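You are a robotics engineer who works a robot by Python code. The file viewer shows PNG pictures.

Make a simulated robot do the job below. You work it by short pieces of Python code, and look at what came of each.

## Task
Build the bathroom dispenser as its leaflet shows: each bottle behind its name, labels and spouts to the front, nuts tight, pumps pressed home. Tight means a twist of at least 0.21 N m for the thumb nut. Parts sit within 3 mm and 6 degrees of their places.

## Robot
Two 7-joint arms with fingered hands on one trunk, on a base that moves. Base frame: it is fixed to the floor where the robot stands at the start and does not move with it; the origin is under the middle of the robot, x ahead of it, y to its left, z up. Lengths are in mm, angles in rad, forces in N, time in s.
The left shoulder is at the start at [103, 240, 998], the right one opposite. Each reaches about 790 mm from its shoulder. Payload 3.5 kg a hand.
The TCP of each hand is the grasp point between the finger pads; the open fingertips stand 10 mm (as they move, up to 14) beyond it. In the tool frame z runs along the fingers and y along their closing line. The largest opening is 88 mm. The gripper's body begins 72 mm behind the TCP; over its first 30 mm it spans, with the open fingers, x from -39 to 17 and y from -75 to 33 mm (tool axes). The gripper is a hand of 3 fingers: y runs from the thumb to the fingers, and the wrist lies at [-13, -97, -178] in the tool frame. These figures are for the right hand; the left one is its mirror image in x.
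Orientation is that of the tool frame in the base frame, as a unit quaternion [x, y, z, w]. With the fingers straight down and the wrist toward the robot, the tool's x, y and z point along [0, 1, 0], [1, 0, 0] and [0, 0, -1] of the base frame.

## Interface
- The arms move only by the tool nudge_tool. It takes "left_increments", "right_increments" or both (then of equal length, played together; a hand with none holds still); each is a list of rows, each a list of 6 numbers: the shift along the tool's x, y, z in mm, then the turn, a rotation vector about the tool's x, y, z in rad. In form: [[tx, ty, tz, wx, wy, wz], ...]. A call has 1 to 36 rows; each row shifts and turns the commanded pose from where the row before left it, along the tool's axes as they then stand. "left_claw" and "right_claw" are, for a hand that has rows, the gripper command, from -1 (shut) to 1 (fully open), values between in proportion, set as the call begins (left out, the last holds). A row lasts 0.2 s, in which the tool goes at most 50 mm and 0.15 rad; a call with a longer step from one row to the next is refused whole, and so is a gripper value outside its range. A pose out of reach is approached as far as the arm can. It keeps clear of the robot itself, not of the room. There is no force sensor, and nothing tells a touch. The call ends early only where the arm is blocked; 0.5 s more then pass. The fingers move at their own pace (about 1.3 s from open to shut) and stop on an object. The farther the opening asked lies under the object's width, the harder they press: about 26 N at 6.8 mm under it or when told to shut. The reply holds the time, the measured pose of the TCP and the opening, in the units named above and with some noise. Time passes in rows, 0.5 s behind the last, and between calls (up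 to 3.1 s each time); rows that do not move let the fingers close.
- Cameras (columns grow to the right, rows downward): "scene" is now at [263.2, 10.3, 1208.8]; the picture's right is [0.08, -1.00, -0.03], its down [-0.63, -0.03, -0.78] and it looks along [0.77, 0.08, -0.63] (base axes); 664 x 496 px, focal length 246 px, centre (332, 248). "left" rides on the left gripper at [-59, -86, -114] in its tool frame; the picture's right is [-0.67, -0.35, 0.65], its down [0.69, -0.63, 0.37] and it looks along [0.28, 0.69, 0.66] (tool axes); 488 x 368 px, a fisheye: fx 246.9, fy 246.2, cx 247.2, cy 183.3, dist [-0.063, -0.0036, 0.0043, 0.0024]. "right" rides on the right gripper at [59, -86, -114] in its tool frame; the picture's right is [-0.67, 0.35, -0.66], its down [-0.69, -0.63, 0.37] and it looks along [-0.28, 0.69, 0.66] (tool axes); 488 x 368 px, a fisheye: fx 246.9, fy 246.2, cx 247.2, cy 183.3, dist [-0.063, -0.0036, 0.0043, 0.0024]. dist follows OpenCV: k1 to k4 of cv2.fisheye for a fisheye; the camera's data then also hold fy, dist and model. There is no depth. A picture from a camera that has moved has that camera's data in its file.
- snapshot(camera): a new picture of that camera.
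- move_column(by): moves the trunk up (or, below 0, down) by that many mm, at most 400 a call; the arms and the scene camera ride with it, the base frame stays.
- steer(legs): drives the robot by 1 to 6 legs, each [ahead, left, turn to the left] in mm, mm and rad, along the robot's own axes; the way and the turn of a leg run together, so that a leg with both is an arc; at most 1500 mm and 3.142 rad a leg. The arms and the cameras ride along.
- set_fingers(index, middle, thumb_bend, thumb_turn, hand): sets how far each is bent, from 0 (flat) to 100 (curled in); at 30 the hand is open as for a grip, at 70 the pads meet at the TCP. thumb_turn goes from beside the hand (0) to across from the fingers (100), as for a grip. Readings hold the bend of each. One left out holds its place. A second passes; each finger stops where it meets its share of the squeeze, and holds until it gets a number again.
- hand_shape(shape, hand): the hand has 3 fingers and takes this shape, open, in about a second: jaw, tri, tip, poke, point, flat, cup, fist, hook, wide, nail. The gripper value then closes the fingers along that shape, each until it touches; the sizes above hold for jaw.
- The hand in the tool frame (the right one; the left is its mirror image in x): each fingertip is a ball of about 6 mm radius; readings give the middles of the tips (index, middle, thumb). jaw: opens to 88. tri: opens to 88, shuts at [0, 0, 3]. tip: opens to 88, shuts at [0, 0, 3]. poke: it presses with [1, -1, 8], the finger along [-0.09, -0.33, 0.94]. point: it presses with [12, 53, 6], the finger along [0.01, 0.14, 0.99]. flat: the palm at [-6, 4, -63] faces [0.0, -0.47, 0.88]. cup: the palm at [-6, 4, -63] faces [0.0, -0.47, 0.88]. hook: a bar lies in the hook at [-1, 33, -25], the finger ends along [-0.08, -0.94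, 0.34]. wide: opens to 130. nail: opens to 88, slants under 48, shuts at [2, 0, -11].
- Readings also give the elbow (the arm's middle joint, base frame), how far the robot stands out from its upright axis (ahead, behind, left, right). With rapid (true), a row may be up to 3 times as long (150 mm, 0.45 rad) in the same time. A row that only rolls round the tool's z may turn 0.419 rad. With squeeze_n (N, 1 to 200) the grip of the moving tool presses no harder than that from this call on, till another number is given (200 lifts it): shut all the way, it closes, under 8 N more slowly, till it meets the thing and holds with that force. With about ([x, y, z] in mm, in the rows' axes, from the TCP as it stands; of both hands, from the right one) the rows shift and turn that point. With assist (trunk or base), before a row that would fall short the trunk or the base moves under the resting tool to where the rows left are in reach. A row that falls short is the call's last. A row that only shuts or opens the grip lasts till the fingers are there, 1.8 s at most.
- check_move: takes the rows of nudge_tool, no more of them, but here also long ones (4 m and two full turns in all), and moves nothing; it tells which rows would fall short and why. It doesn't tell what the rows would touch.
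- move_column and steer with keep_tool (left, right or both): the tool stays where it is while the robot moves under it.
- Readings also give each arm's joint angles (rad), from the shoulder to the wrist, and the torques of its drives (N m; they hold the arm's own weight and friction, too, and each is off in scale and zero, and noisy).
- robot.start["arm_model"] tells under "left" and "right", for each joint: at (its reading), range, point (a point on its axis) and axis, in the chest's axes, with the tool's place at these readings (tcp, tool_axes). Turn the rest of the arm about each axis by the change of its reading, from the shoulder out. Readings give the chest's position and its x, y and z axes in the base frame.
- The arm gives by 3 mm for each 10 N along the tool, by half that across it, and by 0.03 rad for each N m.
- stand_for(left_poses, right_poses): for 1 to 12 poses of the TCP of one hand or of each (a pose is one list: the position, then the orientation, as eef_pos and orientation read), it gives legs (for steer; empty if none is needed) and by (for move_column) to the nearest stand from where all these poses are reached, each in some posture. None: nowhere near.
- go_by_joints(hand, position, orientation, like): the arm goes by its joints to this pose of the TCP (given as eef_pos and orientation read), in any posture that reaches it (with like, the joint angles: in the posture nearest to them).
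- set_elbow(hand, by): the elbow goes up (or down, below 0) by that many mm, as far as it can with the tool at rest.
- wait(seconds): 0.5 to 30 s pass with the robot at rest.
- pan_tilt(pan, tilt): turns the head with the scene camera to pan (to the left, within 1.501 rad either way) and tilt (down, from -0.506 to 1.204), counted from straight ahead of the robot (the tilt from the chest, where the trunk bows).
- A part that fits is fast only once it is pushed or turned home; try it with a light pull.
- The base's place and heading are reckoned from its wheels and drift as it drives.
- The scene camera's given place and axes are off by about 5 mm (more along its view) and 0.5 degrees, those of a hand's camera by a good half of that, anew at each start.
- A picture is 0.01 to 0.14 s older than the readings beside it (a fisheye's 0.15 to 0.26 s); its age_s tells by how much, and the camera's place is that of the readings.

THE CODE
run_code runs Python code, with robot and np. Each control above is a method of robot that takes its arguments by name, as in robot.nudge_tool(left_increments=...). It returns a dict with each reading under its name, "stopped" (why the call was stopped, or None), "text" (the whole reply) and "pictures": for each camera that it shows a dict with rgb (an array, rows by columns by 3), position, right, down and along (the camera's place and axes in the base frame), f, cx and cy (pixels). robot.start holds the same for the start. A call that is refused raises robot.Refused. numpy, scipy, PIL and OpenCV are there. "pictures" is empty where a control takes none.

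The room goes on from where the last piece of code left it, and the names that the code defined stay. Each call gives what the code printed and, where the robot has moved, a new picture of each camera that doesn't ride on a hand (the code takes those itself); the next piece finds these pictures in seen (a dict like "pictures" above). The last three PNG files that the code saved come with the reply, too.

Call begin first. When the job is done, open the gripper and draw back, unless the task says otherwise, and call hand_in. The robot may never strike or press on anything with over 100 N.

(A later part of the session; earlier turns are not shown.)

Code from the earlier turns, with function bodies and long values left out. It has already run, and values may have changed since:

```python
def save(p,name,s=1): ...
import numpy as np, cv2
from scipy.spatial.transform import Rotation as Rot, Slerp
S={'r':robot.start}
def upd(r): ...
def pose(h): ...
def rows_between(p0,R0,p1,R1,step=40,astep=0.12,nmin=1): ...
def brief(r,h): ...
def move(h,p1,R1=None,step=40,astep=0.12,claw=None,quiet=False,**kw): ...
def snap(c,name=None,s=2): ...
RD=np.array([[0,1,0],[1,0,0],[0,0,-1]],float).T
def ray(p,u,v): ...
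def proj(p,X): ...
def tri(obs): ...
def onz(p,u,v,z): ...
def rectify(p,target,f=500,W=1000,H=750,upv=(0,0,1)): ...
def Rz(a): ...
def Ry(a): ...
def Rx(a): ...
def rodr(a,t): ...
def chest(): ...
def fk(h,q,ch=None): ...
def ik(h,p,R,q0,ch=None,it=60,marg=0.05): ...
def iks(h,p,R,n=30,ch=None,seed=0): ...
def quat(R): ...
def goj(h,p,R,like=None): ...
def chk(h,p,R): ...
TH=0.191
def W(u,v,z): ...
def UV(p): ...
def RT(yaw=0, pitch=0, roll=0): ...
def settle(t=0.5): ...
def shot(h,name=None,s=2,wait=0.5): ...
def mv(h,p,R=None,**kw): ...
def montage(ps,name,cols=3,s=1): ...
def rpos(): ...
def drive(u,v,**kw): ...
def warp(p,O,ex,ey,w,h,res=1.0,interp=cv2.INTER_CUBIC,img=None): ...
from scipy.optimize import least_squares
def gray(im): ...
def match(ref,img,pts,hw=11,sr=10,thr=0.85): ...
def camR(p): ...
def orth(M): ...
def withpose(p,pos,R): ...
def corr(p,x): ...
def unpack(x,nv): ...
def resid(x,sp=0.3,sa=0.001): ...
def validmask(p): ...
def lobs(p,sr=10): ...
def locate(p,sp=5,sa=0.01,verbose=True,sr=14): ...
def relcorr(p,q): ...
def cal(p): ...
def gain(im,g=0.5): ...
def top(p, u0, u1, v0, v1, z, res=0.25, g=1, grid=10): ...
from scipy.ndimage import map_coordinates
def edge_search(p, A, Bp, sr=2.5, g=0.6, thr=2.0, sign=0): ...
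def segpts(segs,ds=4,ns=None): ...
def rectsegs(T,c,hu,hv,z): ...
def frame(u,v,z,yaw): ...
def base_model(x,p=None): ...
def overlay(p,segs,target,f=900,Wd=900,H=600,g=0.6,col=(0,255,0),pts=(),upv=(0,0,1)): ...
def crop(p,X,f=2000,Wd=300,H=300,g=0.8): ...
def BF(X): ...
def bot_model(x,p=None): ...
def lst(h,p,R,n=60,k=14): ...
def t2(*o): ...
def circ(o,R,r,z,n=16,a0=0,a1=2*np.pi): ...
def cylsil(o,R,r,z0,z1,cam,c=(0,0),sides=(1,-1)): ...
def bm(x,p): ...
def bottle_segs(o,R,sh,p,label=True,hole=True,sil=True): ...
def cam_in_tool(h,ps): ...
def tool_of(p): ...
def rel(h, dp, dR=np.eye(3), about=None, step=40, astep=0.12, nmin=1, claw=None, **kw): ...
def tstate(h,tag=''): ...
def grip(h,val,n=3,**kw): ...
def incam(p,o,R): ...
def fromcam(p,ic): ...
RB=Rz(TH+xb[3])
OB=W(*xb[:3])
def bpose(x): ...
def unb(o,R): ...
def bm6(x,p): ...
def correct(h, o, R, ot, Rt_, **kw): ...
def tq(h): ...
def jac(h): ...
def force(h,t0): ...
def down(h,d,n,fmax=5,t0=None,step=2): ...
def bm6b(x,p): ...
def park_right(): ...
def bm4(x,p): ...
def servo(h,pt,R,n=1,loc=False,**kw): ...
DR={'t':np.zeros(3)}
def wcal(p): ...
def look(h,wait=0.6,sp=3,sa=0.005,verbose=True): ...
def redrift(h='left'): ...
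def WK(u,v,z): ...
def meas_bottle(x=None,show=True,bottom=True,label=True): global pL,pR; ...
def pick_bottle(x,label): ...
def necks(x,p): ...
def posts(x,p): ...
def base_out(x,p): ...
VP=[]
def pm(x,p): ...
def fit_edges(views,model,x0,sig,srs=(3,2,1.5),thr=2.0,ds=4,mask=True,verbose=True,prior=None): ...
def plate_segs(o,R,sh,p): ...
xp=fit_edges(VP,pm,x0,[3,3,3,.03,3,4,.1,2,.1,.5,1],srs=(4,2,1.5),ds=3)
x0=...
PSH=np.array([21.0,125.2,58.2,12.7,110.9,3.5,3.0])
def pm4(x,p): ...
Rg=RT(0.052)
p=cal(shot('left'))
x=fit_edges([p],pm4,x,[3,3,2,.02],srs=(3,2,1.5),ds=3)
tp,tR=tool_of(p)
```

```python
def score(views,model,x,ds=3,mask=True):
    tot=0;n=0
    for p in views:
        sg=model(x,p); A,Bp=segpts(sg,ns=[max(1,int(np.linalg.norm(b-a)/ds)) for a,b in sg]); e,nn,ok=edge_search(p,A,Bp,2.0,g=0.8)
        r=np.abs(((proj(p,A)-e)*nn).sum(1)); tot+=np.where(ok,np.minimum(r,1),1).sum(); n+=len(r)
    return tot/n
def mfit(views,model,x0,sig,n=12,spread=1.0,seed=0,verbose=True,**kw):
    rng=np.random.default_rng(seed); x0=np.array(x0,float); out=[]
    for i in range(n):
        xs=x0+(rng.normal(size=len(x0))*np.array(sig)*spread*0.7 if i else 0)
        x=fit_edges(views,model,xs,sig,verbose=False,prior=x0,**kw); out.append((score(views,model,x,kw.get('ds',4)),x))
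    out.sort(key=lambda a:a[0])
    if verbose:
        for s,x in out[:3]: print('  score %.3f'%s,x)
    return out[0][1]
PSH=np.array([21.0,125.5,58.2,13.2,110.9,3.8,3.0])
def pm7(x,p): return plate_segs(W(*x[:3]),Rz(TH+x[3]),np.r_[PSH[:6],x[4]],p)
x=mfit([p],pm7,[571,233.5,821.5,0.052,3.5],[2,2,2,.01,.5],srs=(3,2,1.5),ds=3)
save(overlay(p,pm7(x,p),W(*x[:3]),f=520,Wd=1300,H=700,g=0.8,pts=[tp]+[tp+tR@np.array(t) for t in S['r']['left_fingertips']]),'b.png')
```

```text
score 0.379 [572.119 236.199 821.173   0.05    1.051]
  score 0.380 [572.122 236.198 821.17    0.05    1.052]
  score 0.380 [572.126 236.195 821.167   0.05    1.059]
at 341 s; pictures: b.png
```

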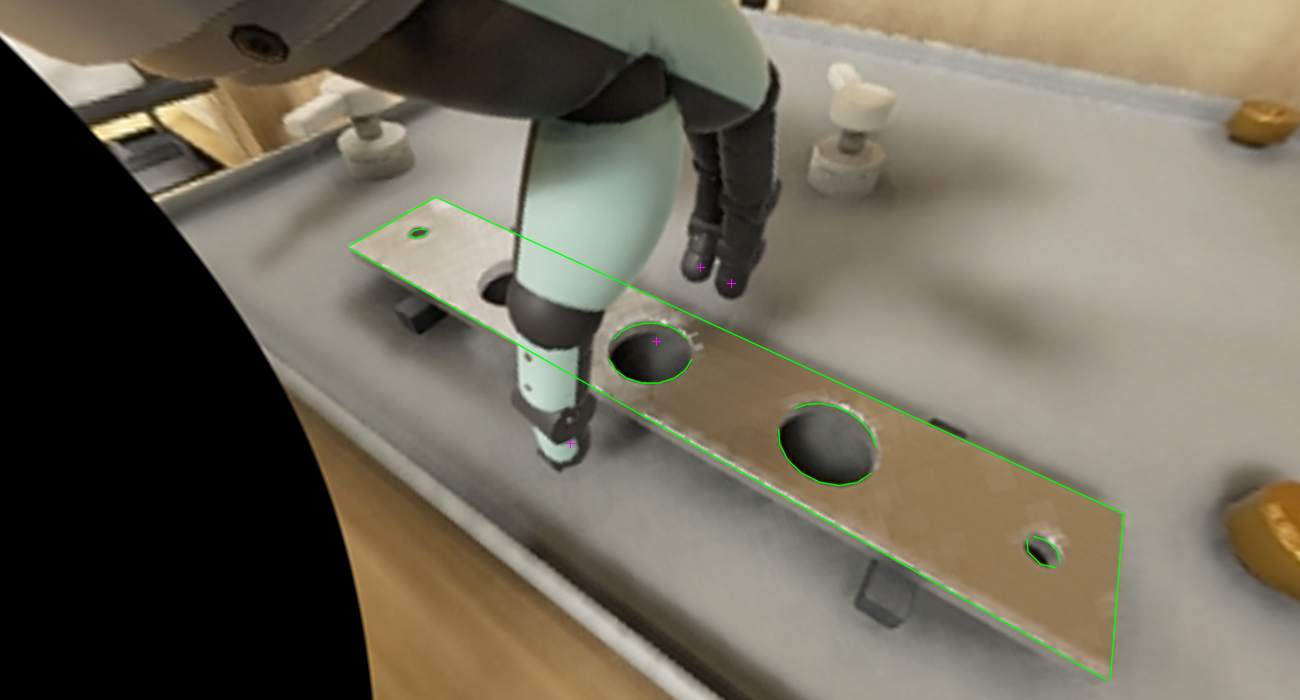

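```python
PSH[6]=1.0
rel('left',W(572.1,235.2,821.0)-tp,RT(0.05)@tR.T,step=3)
grip('left',-1,n=8,squeeze_n=22)
RW=Rz(TH)
def wpose(x): return W(*x[:3]),RW@Rot.from_rotvec(x[3:6]).as_matrix()
def unw(o,R): return np.r_[UV(o),Rot.from_matrix(RW.T@R).as_rotvec()]
def pm6(x,p): return plate_segs(*wpose(x),PSH,p)
def plate_in_hand(p,x0,sig=(1.5,1.5,1.5,.012,.03,.012),n=8):
    p.update(big=(0,-1),small=(1,-1))
    x=mfit([p],pm6,x0,sig,srs=(3,2,1.5),ds=3,n=n); tp,tR=tool_of(p); o,R=wpose(x)
    print('in tool',tR.T@(o-tp),Rot.from_matrix(RD@tR.T@R).as_rotvec())
    return x
p=cal(shot('left')); x=plate_in_hand(p,[572.1,236.2,821.2,0,0,0.05]); IC=incam(p,*wpose(x))
t0=tq('left')
rel('left',[0,0,25],step=5); print(force('left',t0))
p=cal(shot('left')); x=plate_in_hand(p,unw(*fromcam(p,IC))); IC=incam(p,*wpose(x))
save(overlay(p,pm6(x,p),W(*x[:3]),f=520,Wd=1300,H=700,g=0.8),'b.png')
```

```text
gap 32.6 [55.0, 55.0, 55.0, 100.0] [[-5.9, 22.4, 3.2], [8.9, 22.9, 2.7], [0.1, -24.7, 2.4]] None
  score 0.386 [569.062 233.945 820.861  -0.001   0.002   0.051]
  score 0.513 [569.654 234.143 820.312   0.003   0.01    0.057]
  score 0.622 [572.405 235.688 821.85   -0.014  -0.017   0.036]
in tool [ 0.815 -2.431 -0.507] [-0.002  0.004 -0.003]
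[-0.438 -0.002 -1.346]
  score 0.429 [570.228 234.923 846.151   0.023   0.007   0.047]
  score 0.430 [570.237 234.903 846.138   0.024   0.007   0.047]
  score 0.467 [570.992 234.166 845.627   0.032   0.025   0.058]
in tool [ 0.797 -2.483 -0.445] [ 0.022  0.007 -0.008]
at 347 s; pictures: scene, b.png
```

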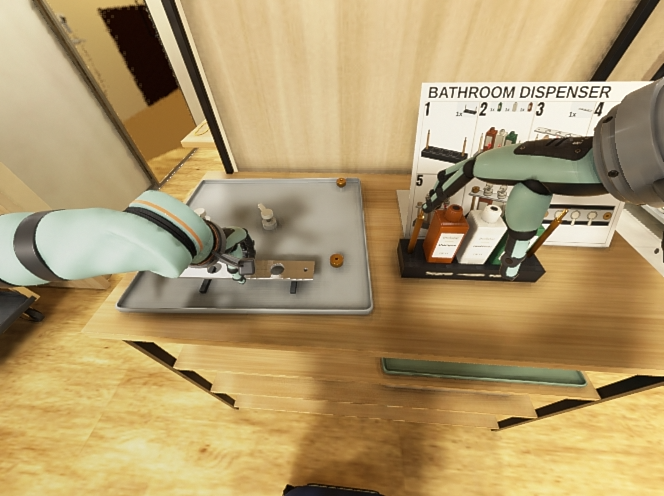

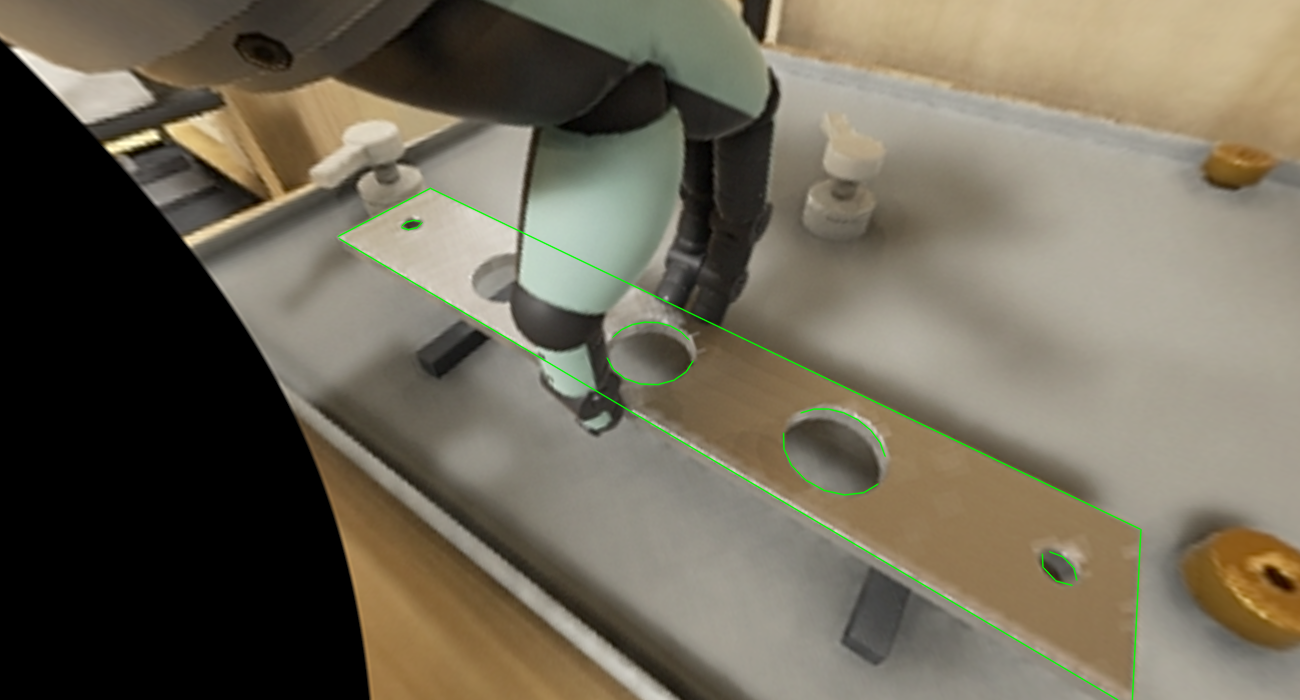

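```python
mv('left',W(580,230,1000),step=20)
drive(108,-360)
p=redrift(); x=plate_in_hand(p,unw(*fromcam(p,IC))); IC=incam(p,*wpose(x))
print(UV(pose('left')[0]),S['r']['left_joint angles'])
save(overlay(p,pm6(x,p),W(*x[:3]),f=520,Wd=1300,H=700,g=0.8),'b.png')
```

```text
left t 349.5 pos [526.3 334.5 998.4] q [0.618, 0.786, 0.0, 0.0] gap 32.3 stopped None
robot [ 112.001 -355.222   -0.004] None
loc left 98 n 120 med px 0.04 dpos(uv) [ 0.143 -1.412 -0.926] drot(uv) mrad [1.161 1.728 4.488]
drift [-3.428 -5.454  0.048]
  score 0.491 [ 636.452 -165.462  999.908    0.021    0.047    0.047]
  score 0.493 [ 635.967 -165.076 1000.209    0.017    0.035    0.039]
  score 0.493 [ 635.967 -165.077 1000.208    0.017    0.035    0.039]
in tool [ 1.653 -2.322 -0.431] [ 0.022  0.044 -0.008]
[ 643.251 -161.961  998.6  ] [1.95, 1.393, -1.051, 2.107, 2.018, -1.908, 1.84]
at 354 s; pictures: scene, b.png
```

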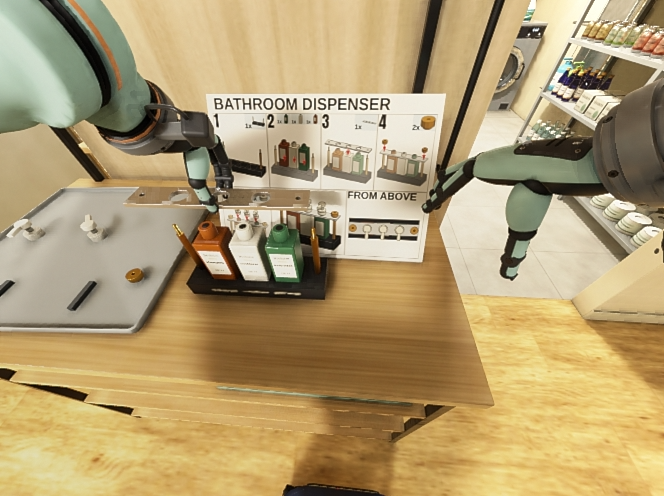

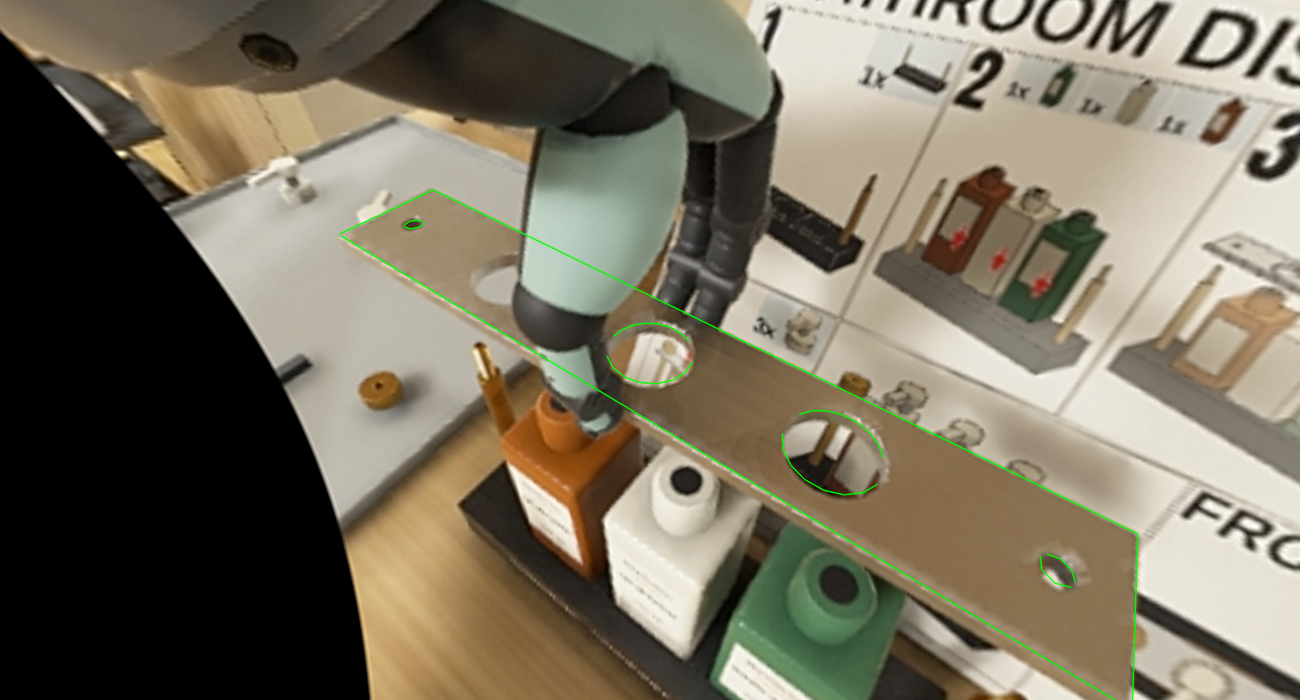

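```python
IC=incam(p,*wpose((x+np.array([636.0,-165.1,1000.2,0.02,0.0,0.04]))/2))
drive(50,-340)
p=redrift()
PT=bpose([-0.12,0.05,0,0,0,-0.0025])   # plate target in plan, from the posts
def ptarget(zb): return PT[0]+[0,0,zb],PT[1]
correct('left',*fromcam(p,IC),*ptarget(160),step=20)
p=look('left'); correct('left',*fromcam(p,IC),*ptarget(128),step=10)
for pp,RR in [(WK(535,-390,930),RT(0.6,0.45)),(WK(540,-380,930),RT(0.7,0.35)),(WK(560,-400,930),RT(0.9,0.4))]:
    print(chk('right',pp,RR),ik('right',pp,RR,S['r']['right_joint angles']))
```

```text
robot [  50.862 -338.511   -0.002] None
loc left 99 n 150 med px 0.04 dpos(uv) [-0.71   0.307 -0.239] drot(uv) mrad [0.723 0.872 4.35 ]
drift [-4.139 -5.147 -0.192]
loc left 100 n 123 med px 0.05 dpos(uv) [ 0.223 -0.759  1.414] drot(uv) mrad [1.357 1.107 2.382]
every row is in reach
True (array([ 1.395,  1.038, -0.763,  2.456,  1.153, -1.541,  1.532]), True)
every row is in reach
True (array([ 1.428,  1.002, -0.735,  2.35 ,  1.326, -1.499,  1.349]), True)
every row is in reach
True (array([ 1.231,  1.02 , -0.535,  2.241,  1.45 , -1.255,  0.832]), True)
at 360 s; pictures: scene
```

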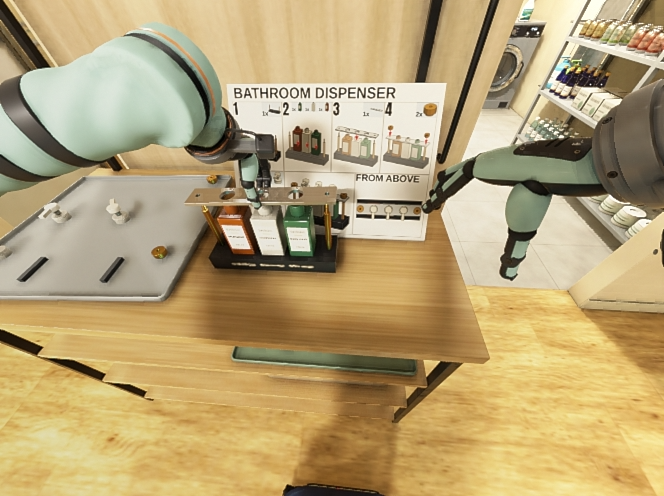

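```python
DR['R']=np.eye(3); DR['c']=np.zeros(3)
def wcal(p):
    q=cal(p); return withpose(q,DR['c']+DR['R']@(q['position']-DR['c'])+DR['t'],DR['R']@camR(q))
def redrift(h='left'):
    p=shot(h); q=locate(wcal(p),sp=10,sa=0.01,sr=18); c=cal(p); DR['c']=c['position']; DR['t']=q['position']-c['position']
    DR['R']=Rz(Rot.from_matrix(camR(q)@camR(c).T).as_rotvec()[2]); print('drift',UV(DR['t']),Rot.from_matrix(DR['R']).as_rotvec()[2]); return q
p=redrift()
mv('right',WK(525,-385,925),RT(0.75,0.4))
pR=look('right'); pL=look('left',wait=0)
def pmb(x,p): return plate_segs(*bpose(x),PSH,p)
x0=unb(*fromcam(pL,IC)); print(x0)
STUD=[np.array([0.16,111.0]),np.array([-0.4,-110.9])]
def studs(p): 
    s=[]
    for c in STUD: s+=cylsil(OB+RB@np.r_[c,0],RB,3,89.4,107.5,np.array(p['position']))+cylsil(OB+RB@np.r_[c,0],RB,5.2,40,89.4,np.array(p['position']))
    return s
save(pR,'a.png',2)
save(overlay(pR,pmb(x0,pR)+studs(pR),OB+RB@[0,-30,110],f=1300,Wd=1400,H=600,g=0.8),'b.png')
save(overlay(pL,pmb(x0,pL)+studs(pL),OB+RB@[0,-30,110],f=600,Wd=1400,H=800,g=0.8),'c.png')
```

```text
loc left 101 n 123 med px 0.04 dpos(uv) [-1.18  -0.479  1.079] drot(uv) mrad [-0.549  1.376  3.384]
drift [-5.318 -5.626  0.887] 0.003383762567056782
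right t 362.2 pos [ 591.5 -274.3  924.1] q [0.303, 0.933, 0.187, 0.061] gap 87.8 stopped None
loc right 102 n 75 med px 0.06 dpos(uv) [ 0.88   0.287 -2.025] drot(uv) mrad [-0.086 -1.858 -0.582]
loc left 103 n 123 med px 0.04 dpos(uv) [ 0.134 -0.045 -0.015] drot(uv) mrad [-0.551  1.526  0.12 ]
[ -0.911  -0.162 126.759  -0.003  -0.001   0.   ]
at 363 s; pictures: scene, a.png, b.png, c.png
```

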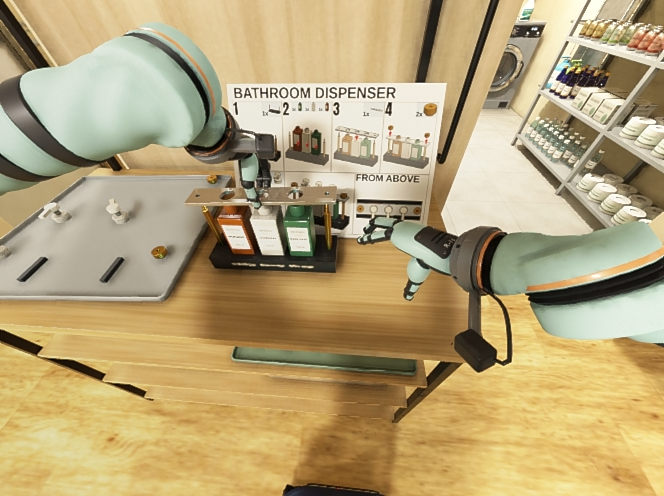

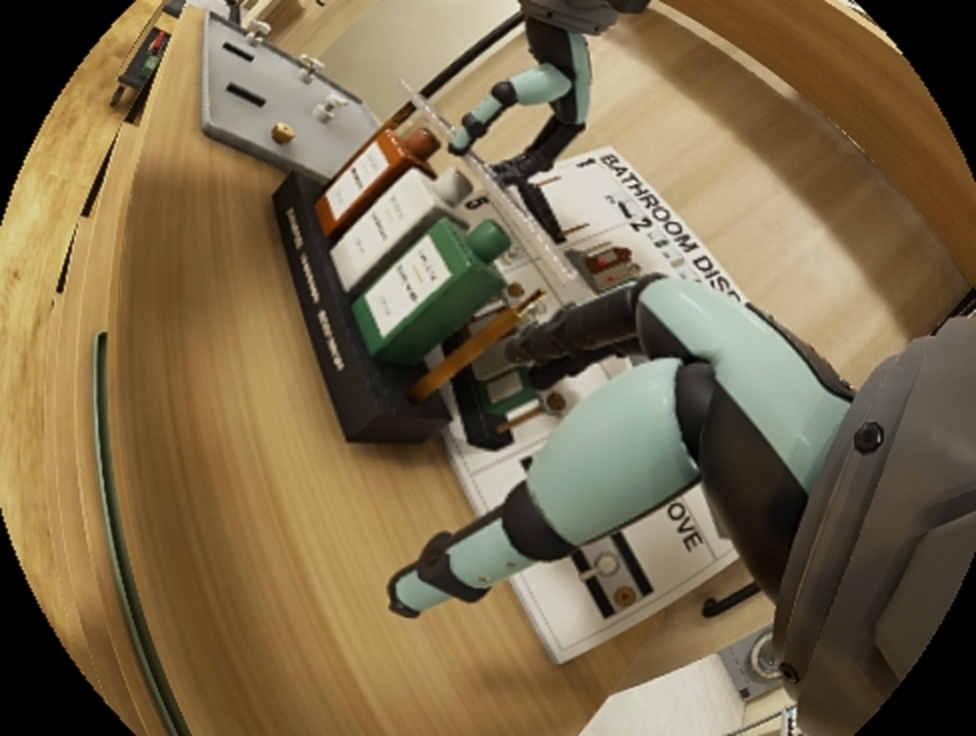

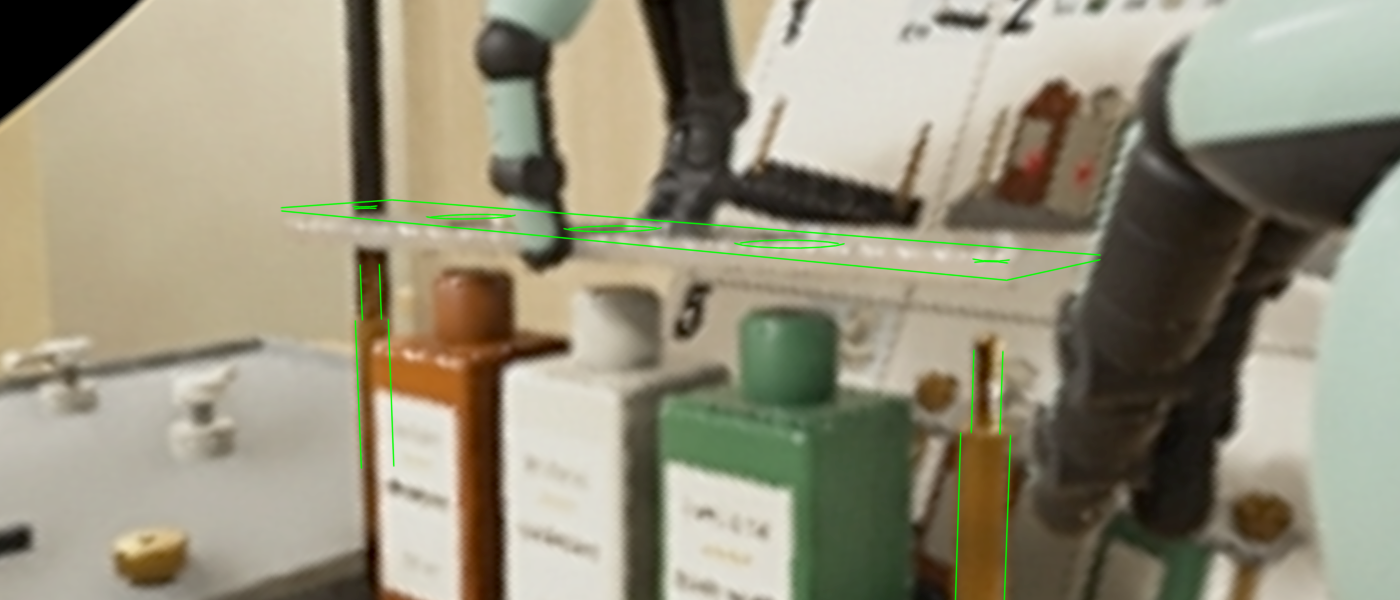

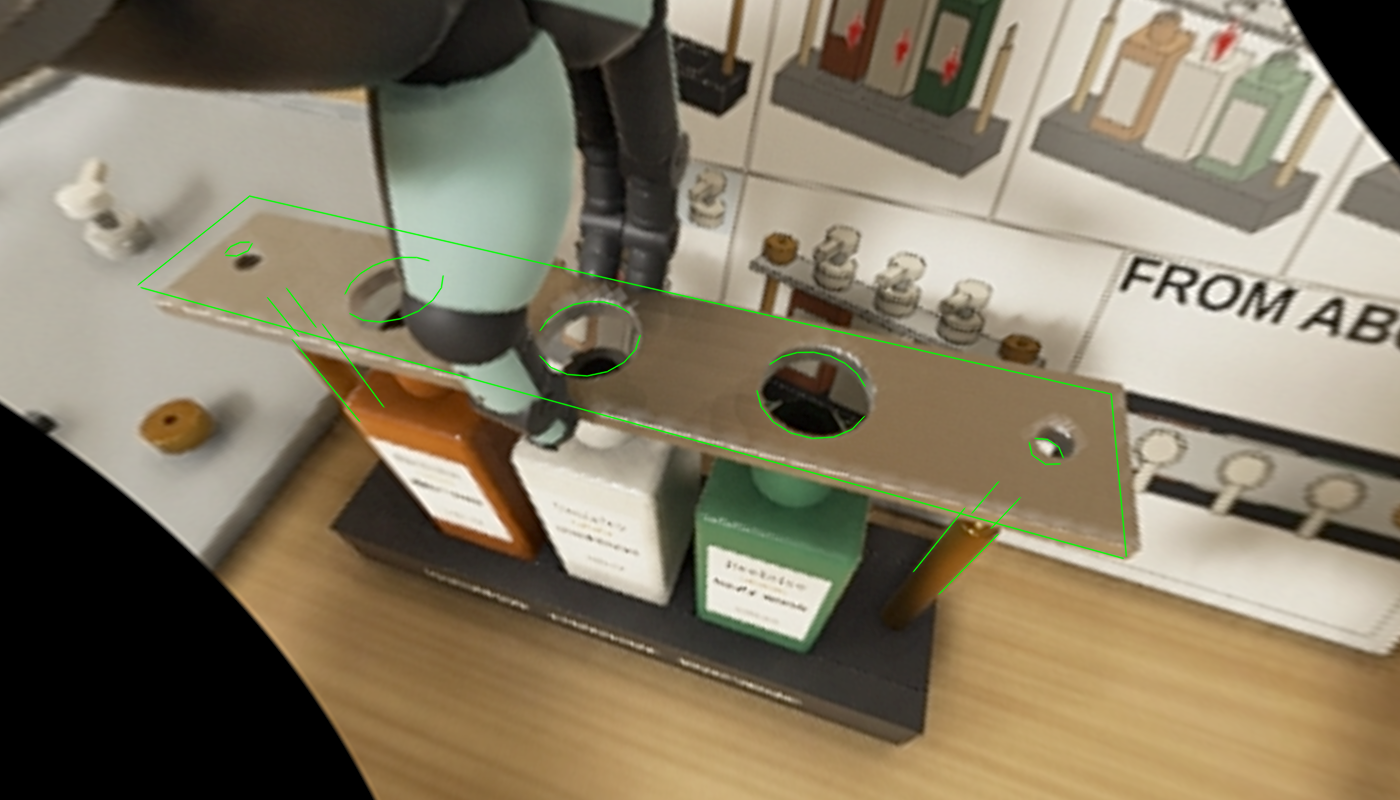

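```python
def fitplate(pL,x0,sig=(1,1,1,.02,.02,.006),n=8):
    pL.update(big=(0,-1),small=(1,-1))
    return mfit([pL],pmb,x0,sig,srs=(3,2,1.5),ds=3,n=n)
def showplate(x):
    save(overlay(pR,pmb(x,pR)+studs(pR),OB+RB@[0,-30,110],f=1400,Wd=1400,H=400,g=0.8),'b.png')
    save(overlay(pL,pmb(x,pL)+studs(pL),OB+RB@[0,-30,110],f=600,Wd=1400,H=600,g=0.8),'c.png')
x0[3]=-0.04
x=fitplate(pL,x0); showplate(x)
```

```text
score 0.474 [ -1.302  -0.835 126.273  -0.037  -0.009   0.004]
  score 0.474 [ -1.303  -0.839 126.272  -0.037  -0.009   0.004]
  score 0.474 [ -1.306  -0.844 126.275  -0.037  -0.009   0.004]
at 363 s; pictures: b.png, c.png
```

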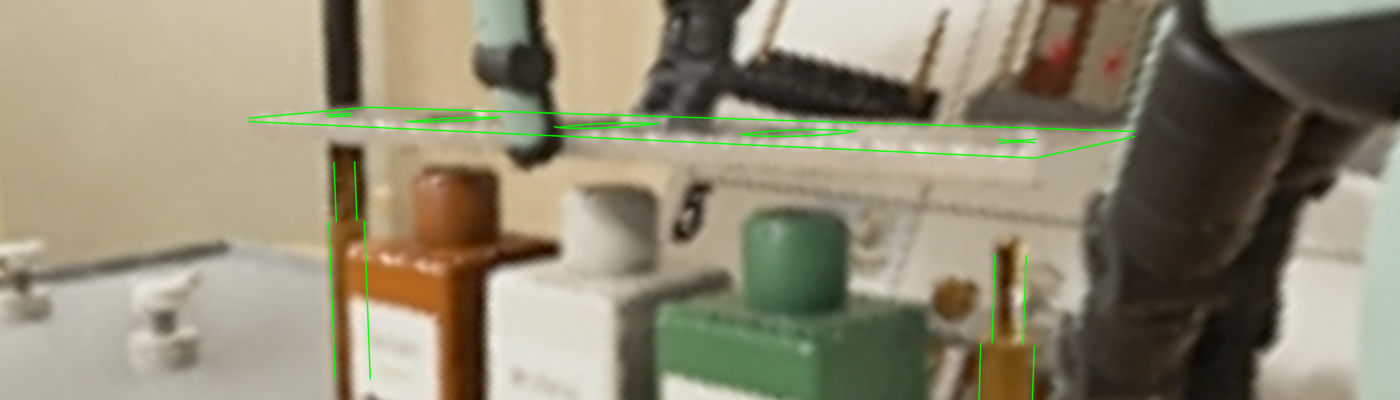

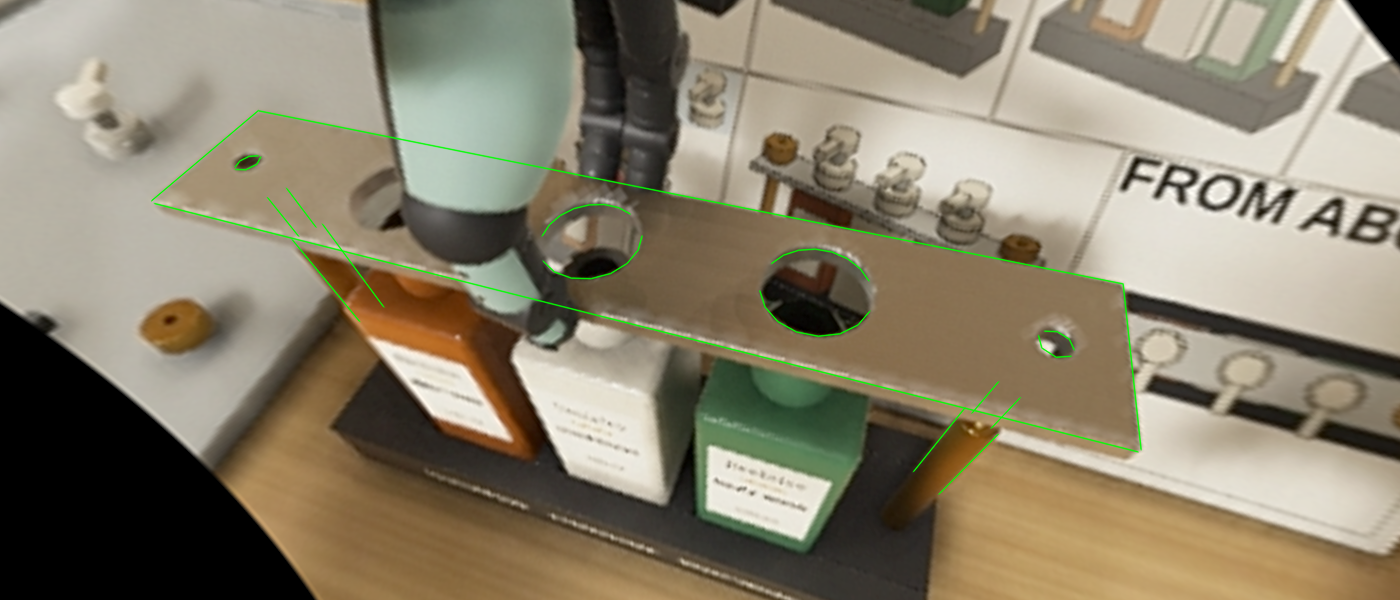

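```python
IC=incam(pL,*bpose(x))
correct('left',*bpose(x),*ptarget(119.5),step=2,astep=0.012)
def measplate(n=6):
    global pR,pL,IC
    pR=look('right',verbose=False); pL=look('left',wait=0,verbose=False)
    x=fitplate(pL,unb(*fromcam(pL,IC)),n=n); IC=incam(pL,*bpose(x)); showplate(x)
    o,R=bpose(x); print('hole-stud',[(RB.T@(o+R@np.array([0,s*110.9,-5])-OB)-np.r_[c,111]).round(2) for s,c in zip((1,-1),STUD)])
    return x
x=measplate()
```

```text
score 0.484 [  0.342  -0.328 120.644   0.023   0.025  -0.004]
  score 0.485 [  0.319  -0.36  120.675   0.023   0.025  -0.004]
  score 0.490 [  0.324  -0.34  120.668   0.023   0.025  -0.004]
hole-stud [array([ 0.55, -0.34,  7.18]), array([ 0.13, -0.18,  2.11])]
at 365 s; pictures: scene, b.png, c.png
```

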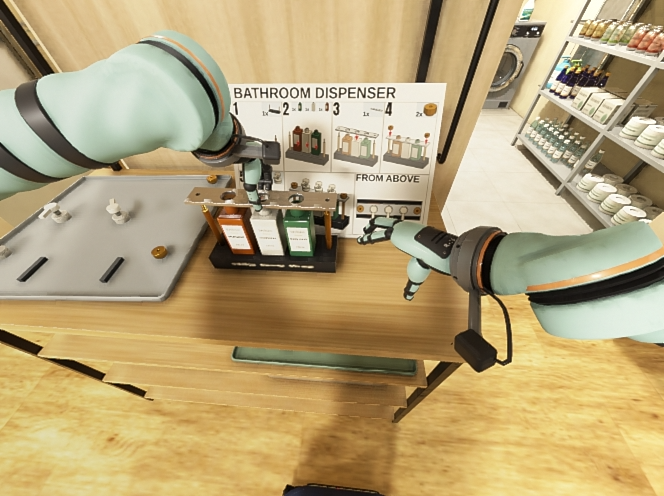

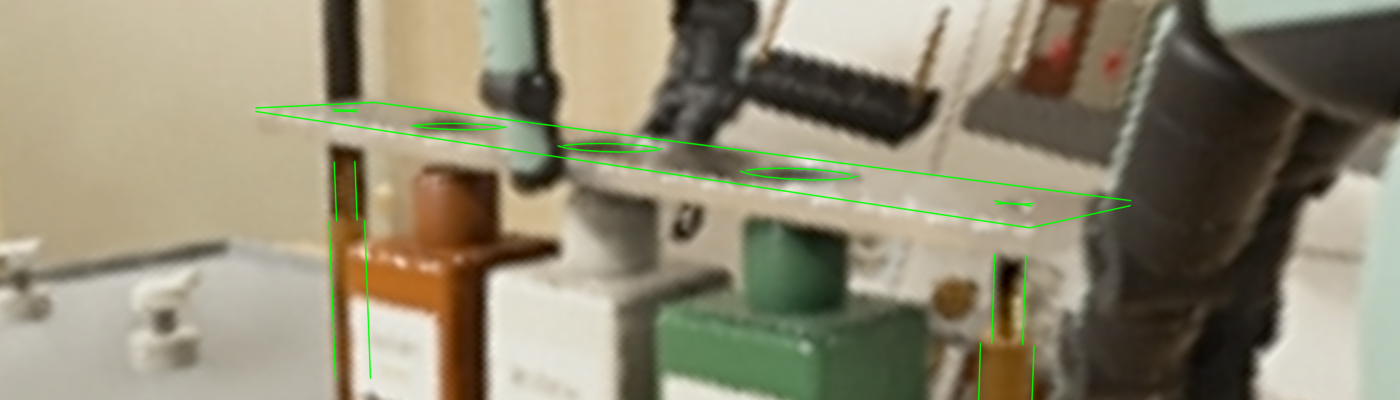

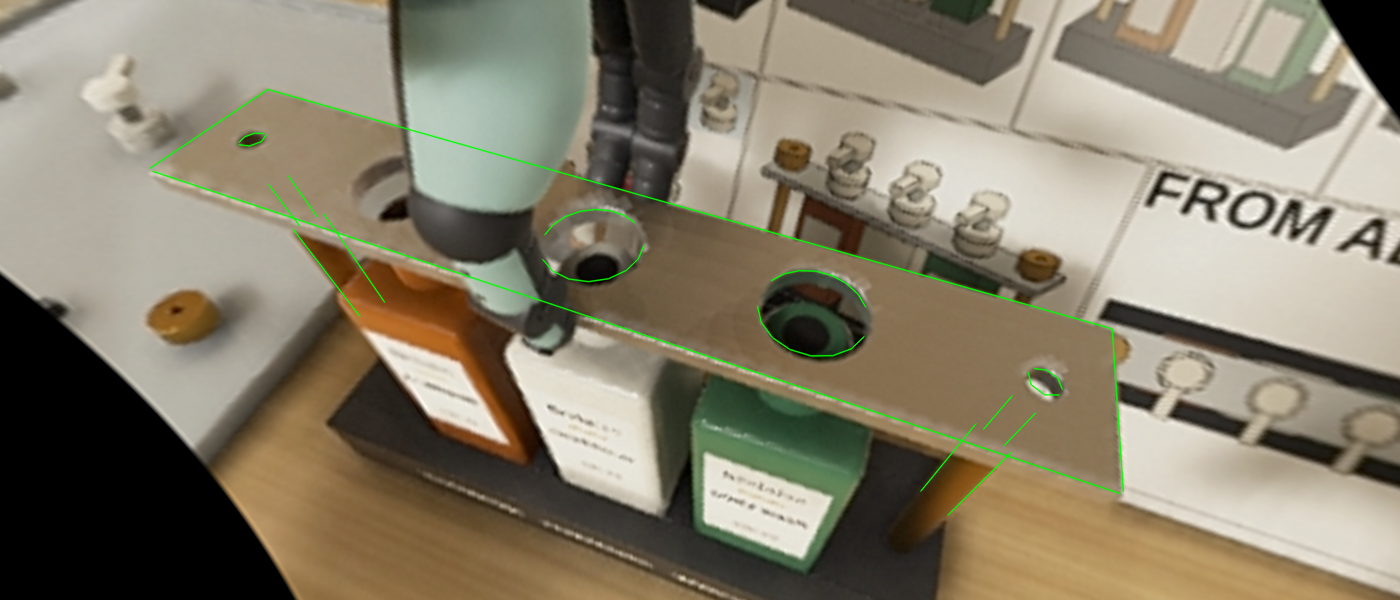

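```python
rel('left',W(-0.3,0.2,-1.0))
t0=tq('left')
ok=down('left',1.5,9,fmax=2.5,t0=t0,step=0.8)
x=measplate()
```

```text
cmd 1.5 pos [ 639.197 -178.186  954.5  ] lag -0.0 F [-1.1  0.2  1. ] gap 31.6
cmd 3.0 pos [ 639.713 -179.203  952.   ] lag -1.0 F [ 0.9 -0.5  0.5] gap 31.6
cmd 4.5 pos [ 640.42  -179.237  951.5  ] lag -0.0 F [0.4 0.1 0.5] gap 31.6
cmd 6.0 pos [ 641.012 -179.861  950.6  ] lag 0.6 F [0.2 0.2 0.6] gap 31.6
cmd 7.5 pos [ 639.46  -179.459  950.   ] lag 1.5 F [0.1 0.1 0.6] gap 31.6
cmd 9.0 pos [ 640.347 -180.14   947.3  ] lag 0.3 F [ 0.1 -0.1  0.5] gap 31.6
cmd 10.5 pos [ 639.241 -179.009  946.1  ] lag 0.6 F [-0.4 -0.   0.7] gap 31.6
cmd 12.0 pos [ 640.698 -179.902  944.8  ] lag 0.8 F [ 0.4 -0.1  0.5] gap 31.6
cmd 13.5 pos [ 640.445 -180.159  943.5  ] lag 1.0 F [ 0.9 -0.7  0.3] gap 31.6
  score 0.475 [  0.071   0.696 107.936   0.021   0.026  -0.007]
  score 0.478 [  0.068   0.66  107.937   0.021   0.026  -0.007]
  score 0.479 [  0.043   0.772 107.978   0.02    0.027  -0.007]
hole-stud [array([ 0.59,  0.67, -5.74]), array([ -0.47,   0.83, -10.38])]
at 372 s; pictures: scene, b.png, c.png
```

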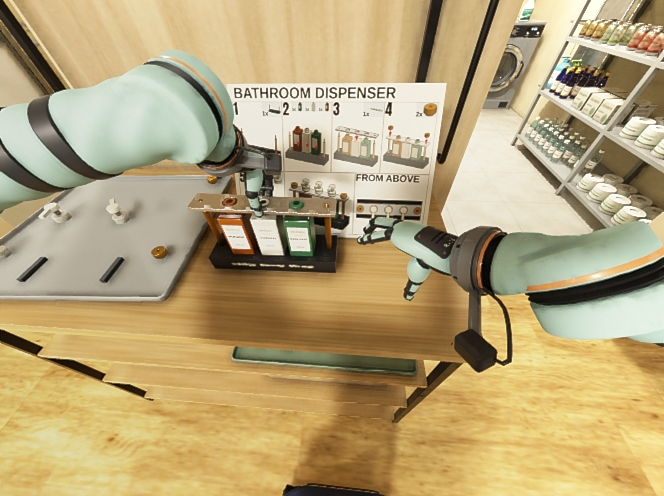

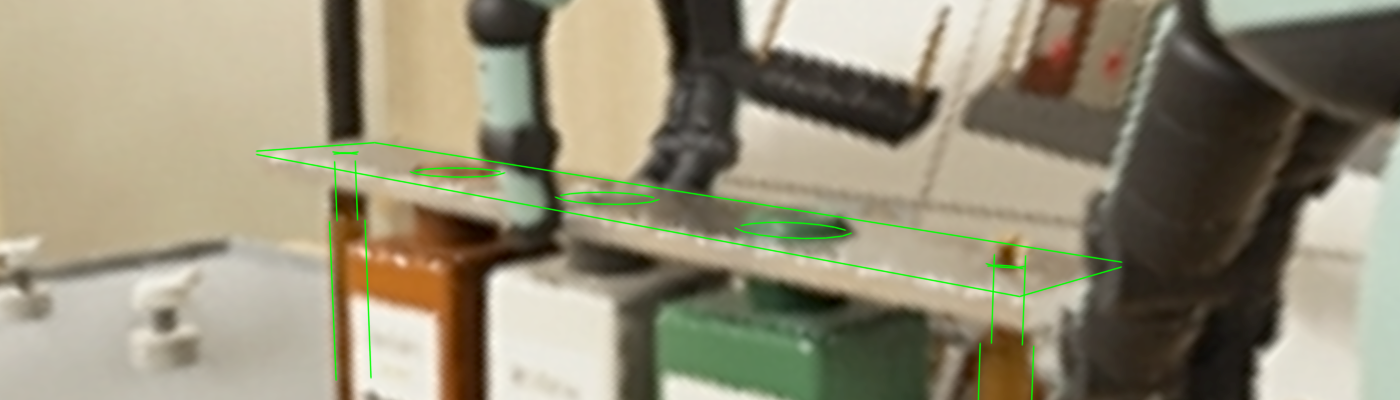

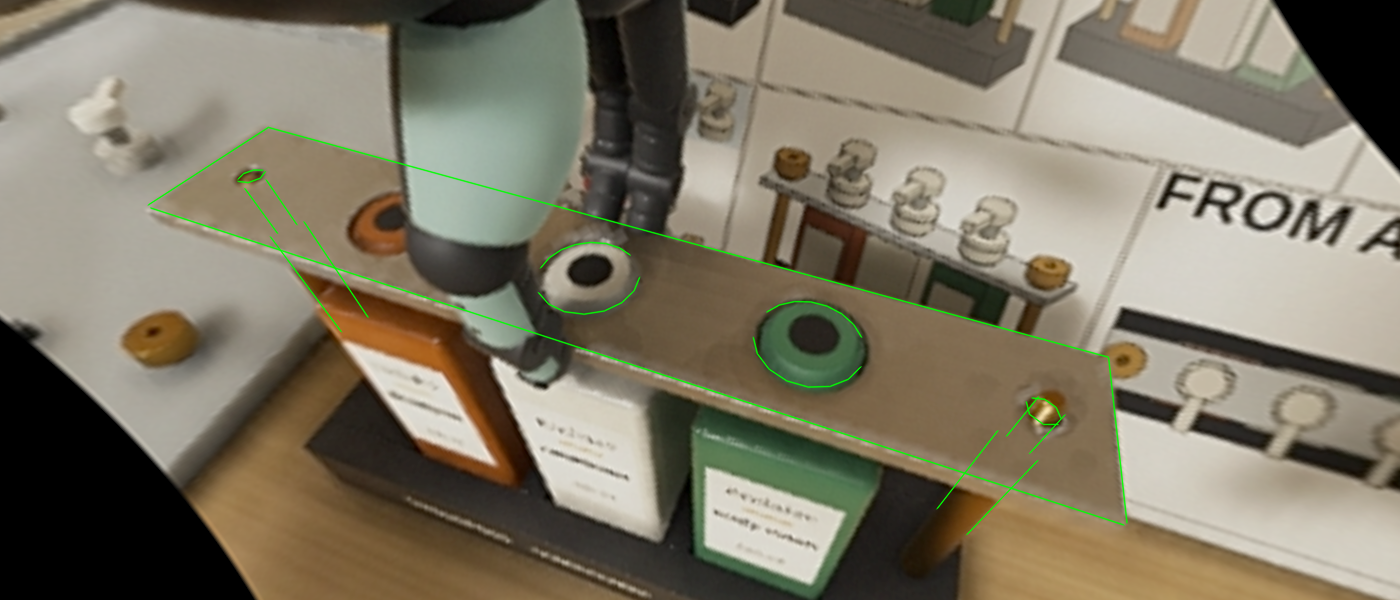

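```python
ok=down('left',1.5,12,fmax=3.0,t0=t0,step=0.8)
x=measplate()
```

```text
cmd 1.5 pos [ 639.52  -179.674  942.7  ] lag 0.6 F [ 0.6 -0.1  0.1] gap 31.6
cmd 3.0 pos [ 639.967 -178.946  941.4  ] lag 0.8 F [-0.9  0.2  1.2] gap 31.6
cmd 4.5 pos [ 640.635 -179.177  939.5  ] lag 0.4 F [ 0.2 -0.3  0.2] gap 31.6
cmd 6.0 pos [ 640.496 -178.844  938.7  ] lag 1.1 F [-0.7  0.2  0.8] gap 31.5
cmd 7.5 pos [ 639.989 -179.358  935.4  ] lag -0.7 F [ 0.9 -0.7  0.3] gap 31.5
cmd 9.0 pos [ 640.094 -180.396  934.3  ] lag -0.3 F [ 1.3 -0.7  0.2] gap 31.5
cmd 10.5 pos [ 640.559 -179.57   934.2  ] lag 1.1 F [-0.3  0.1  0.8] gap 31.5
cmd 12.0 pos [ 640.873 -179.528  933.7  ] lag 2.1 F [ 0.5 -0.1  1.6] gap 31.4
cmd 13.5 pos [ 640.774 -179.51   932.6  ] lag 2.5 F [0.1 0.5 4.7] gap 31.4
  score 0.534 [ 0.107  0.856 96.726 -0.009  0.034 -0.004]
  score 0.541 [ 0.226  0.579 96.584 -0.007  0.031 -0.002]
  score 0.541 [ 0.232  0.576 96.58  -0.007  0.031 -0.002]
hole-stud [array([  0.2 ,   0.7 , -20.32]), array([ -0.08,   0.82, -18.22])]
at 378 s; pictures: scene, b.png, c.png
```

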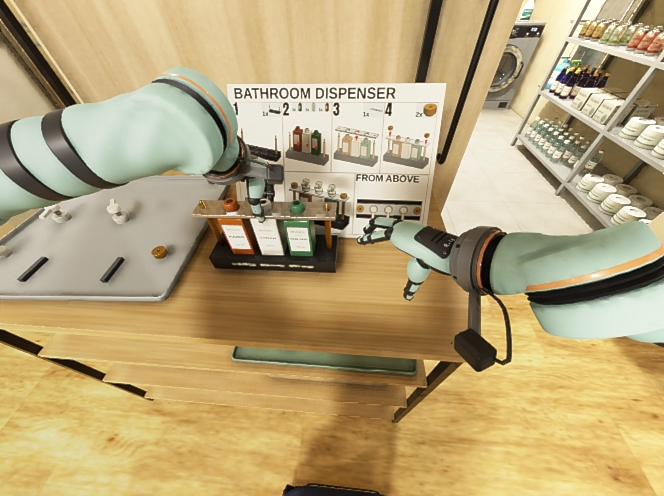

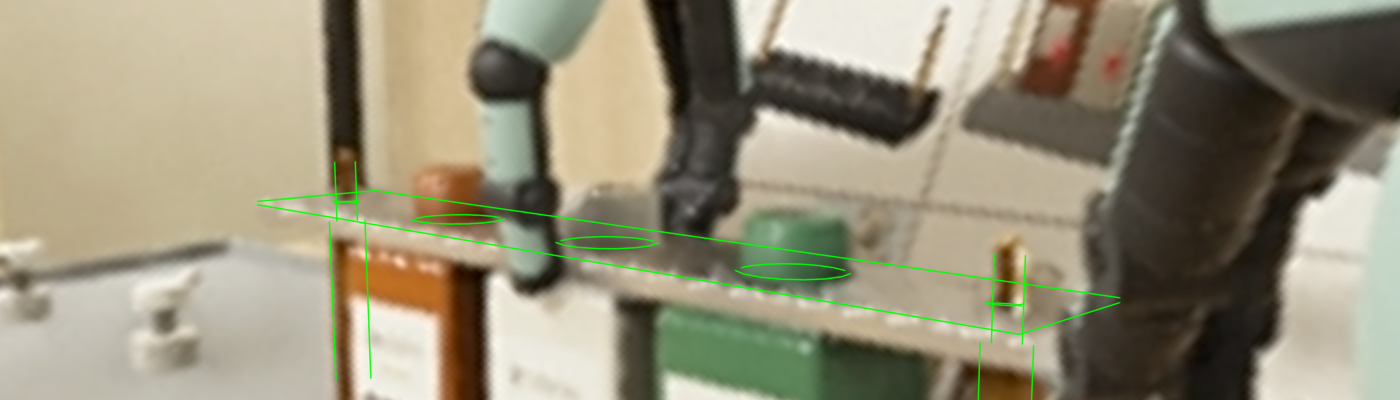

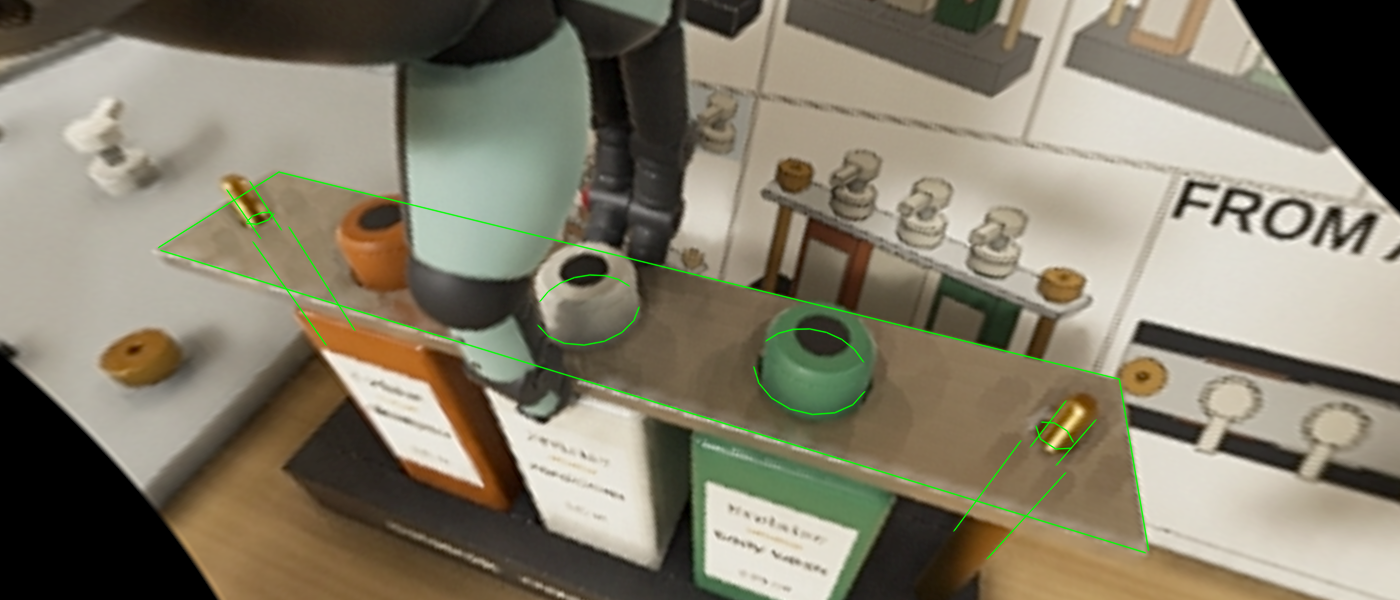

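```python
rel('left',[0,0,1.5])
grip('left',0.5,n=5)
rel('left',[0,0,60],step=15)
pR=look('right',verbose=False); pL=look('left',wait=0,verbose=False)
pL.update(big=(),small=(),far=False)
x=mfit([pL],pmb,[0,0,94.5,0,0,-0.002],(.5,.5,1.5,.01,.01,.004),srs=(3,2,1.5),ds=3,n=6)
showplate(x)
save(rectify(pR,OB+RB@[0,-80,90],f=2600,W=1400,H=500),'d.png')
```

```text
gap 67.0 [40.0, 40.0, 39.0, 99.0] [[-4.5, 39.1, 3.7], [9.6, 37.6, 3.3], [-0.1, -39.8, 3.0]] None
  score 0.568 [-0.567  0.408 96.376 -0.004 -0.016  0.002]
  score 0.569 [-0.573  0.384 96.42  -0.004 -0.016  0.002]
  score 0.570 [-0.566  0.385 96.413 -0.004 -0.016  0.002]
at 382 s; pictures: scene, b.png, c.png, d.png
```

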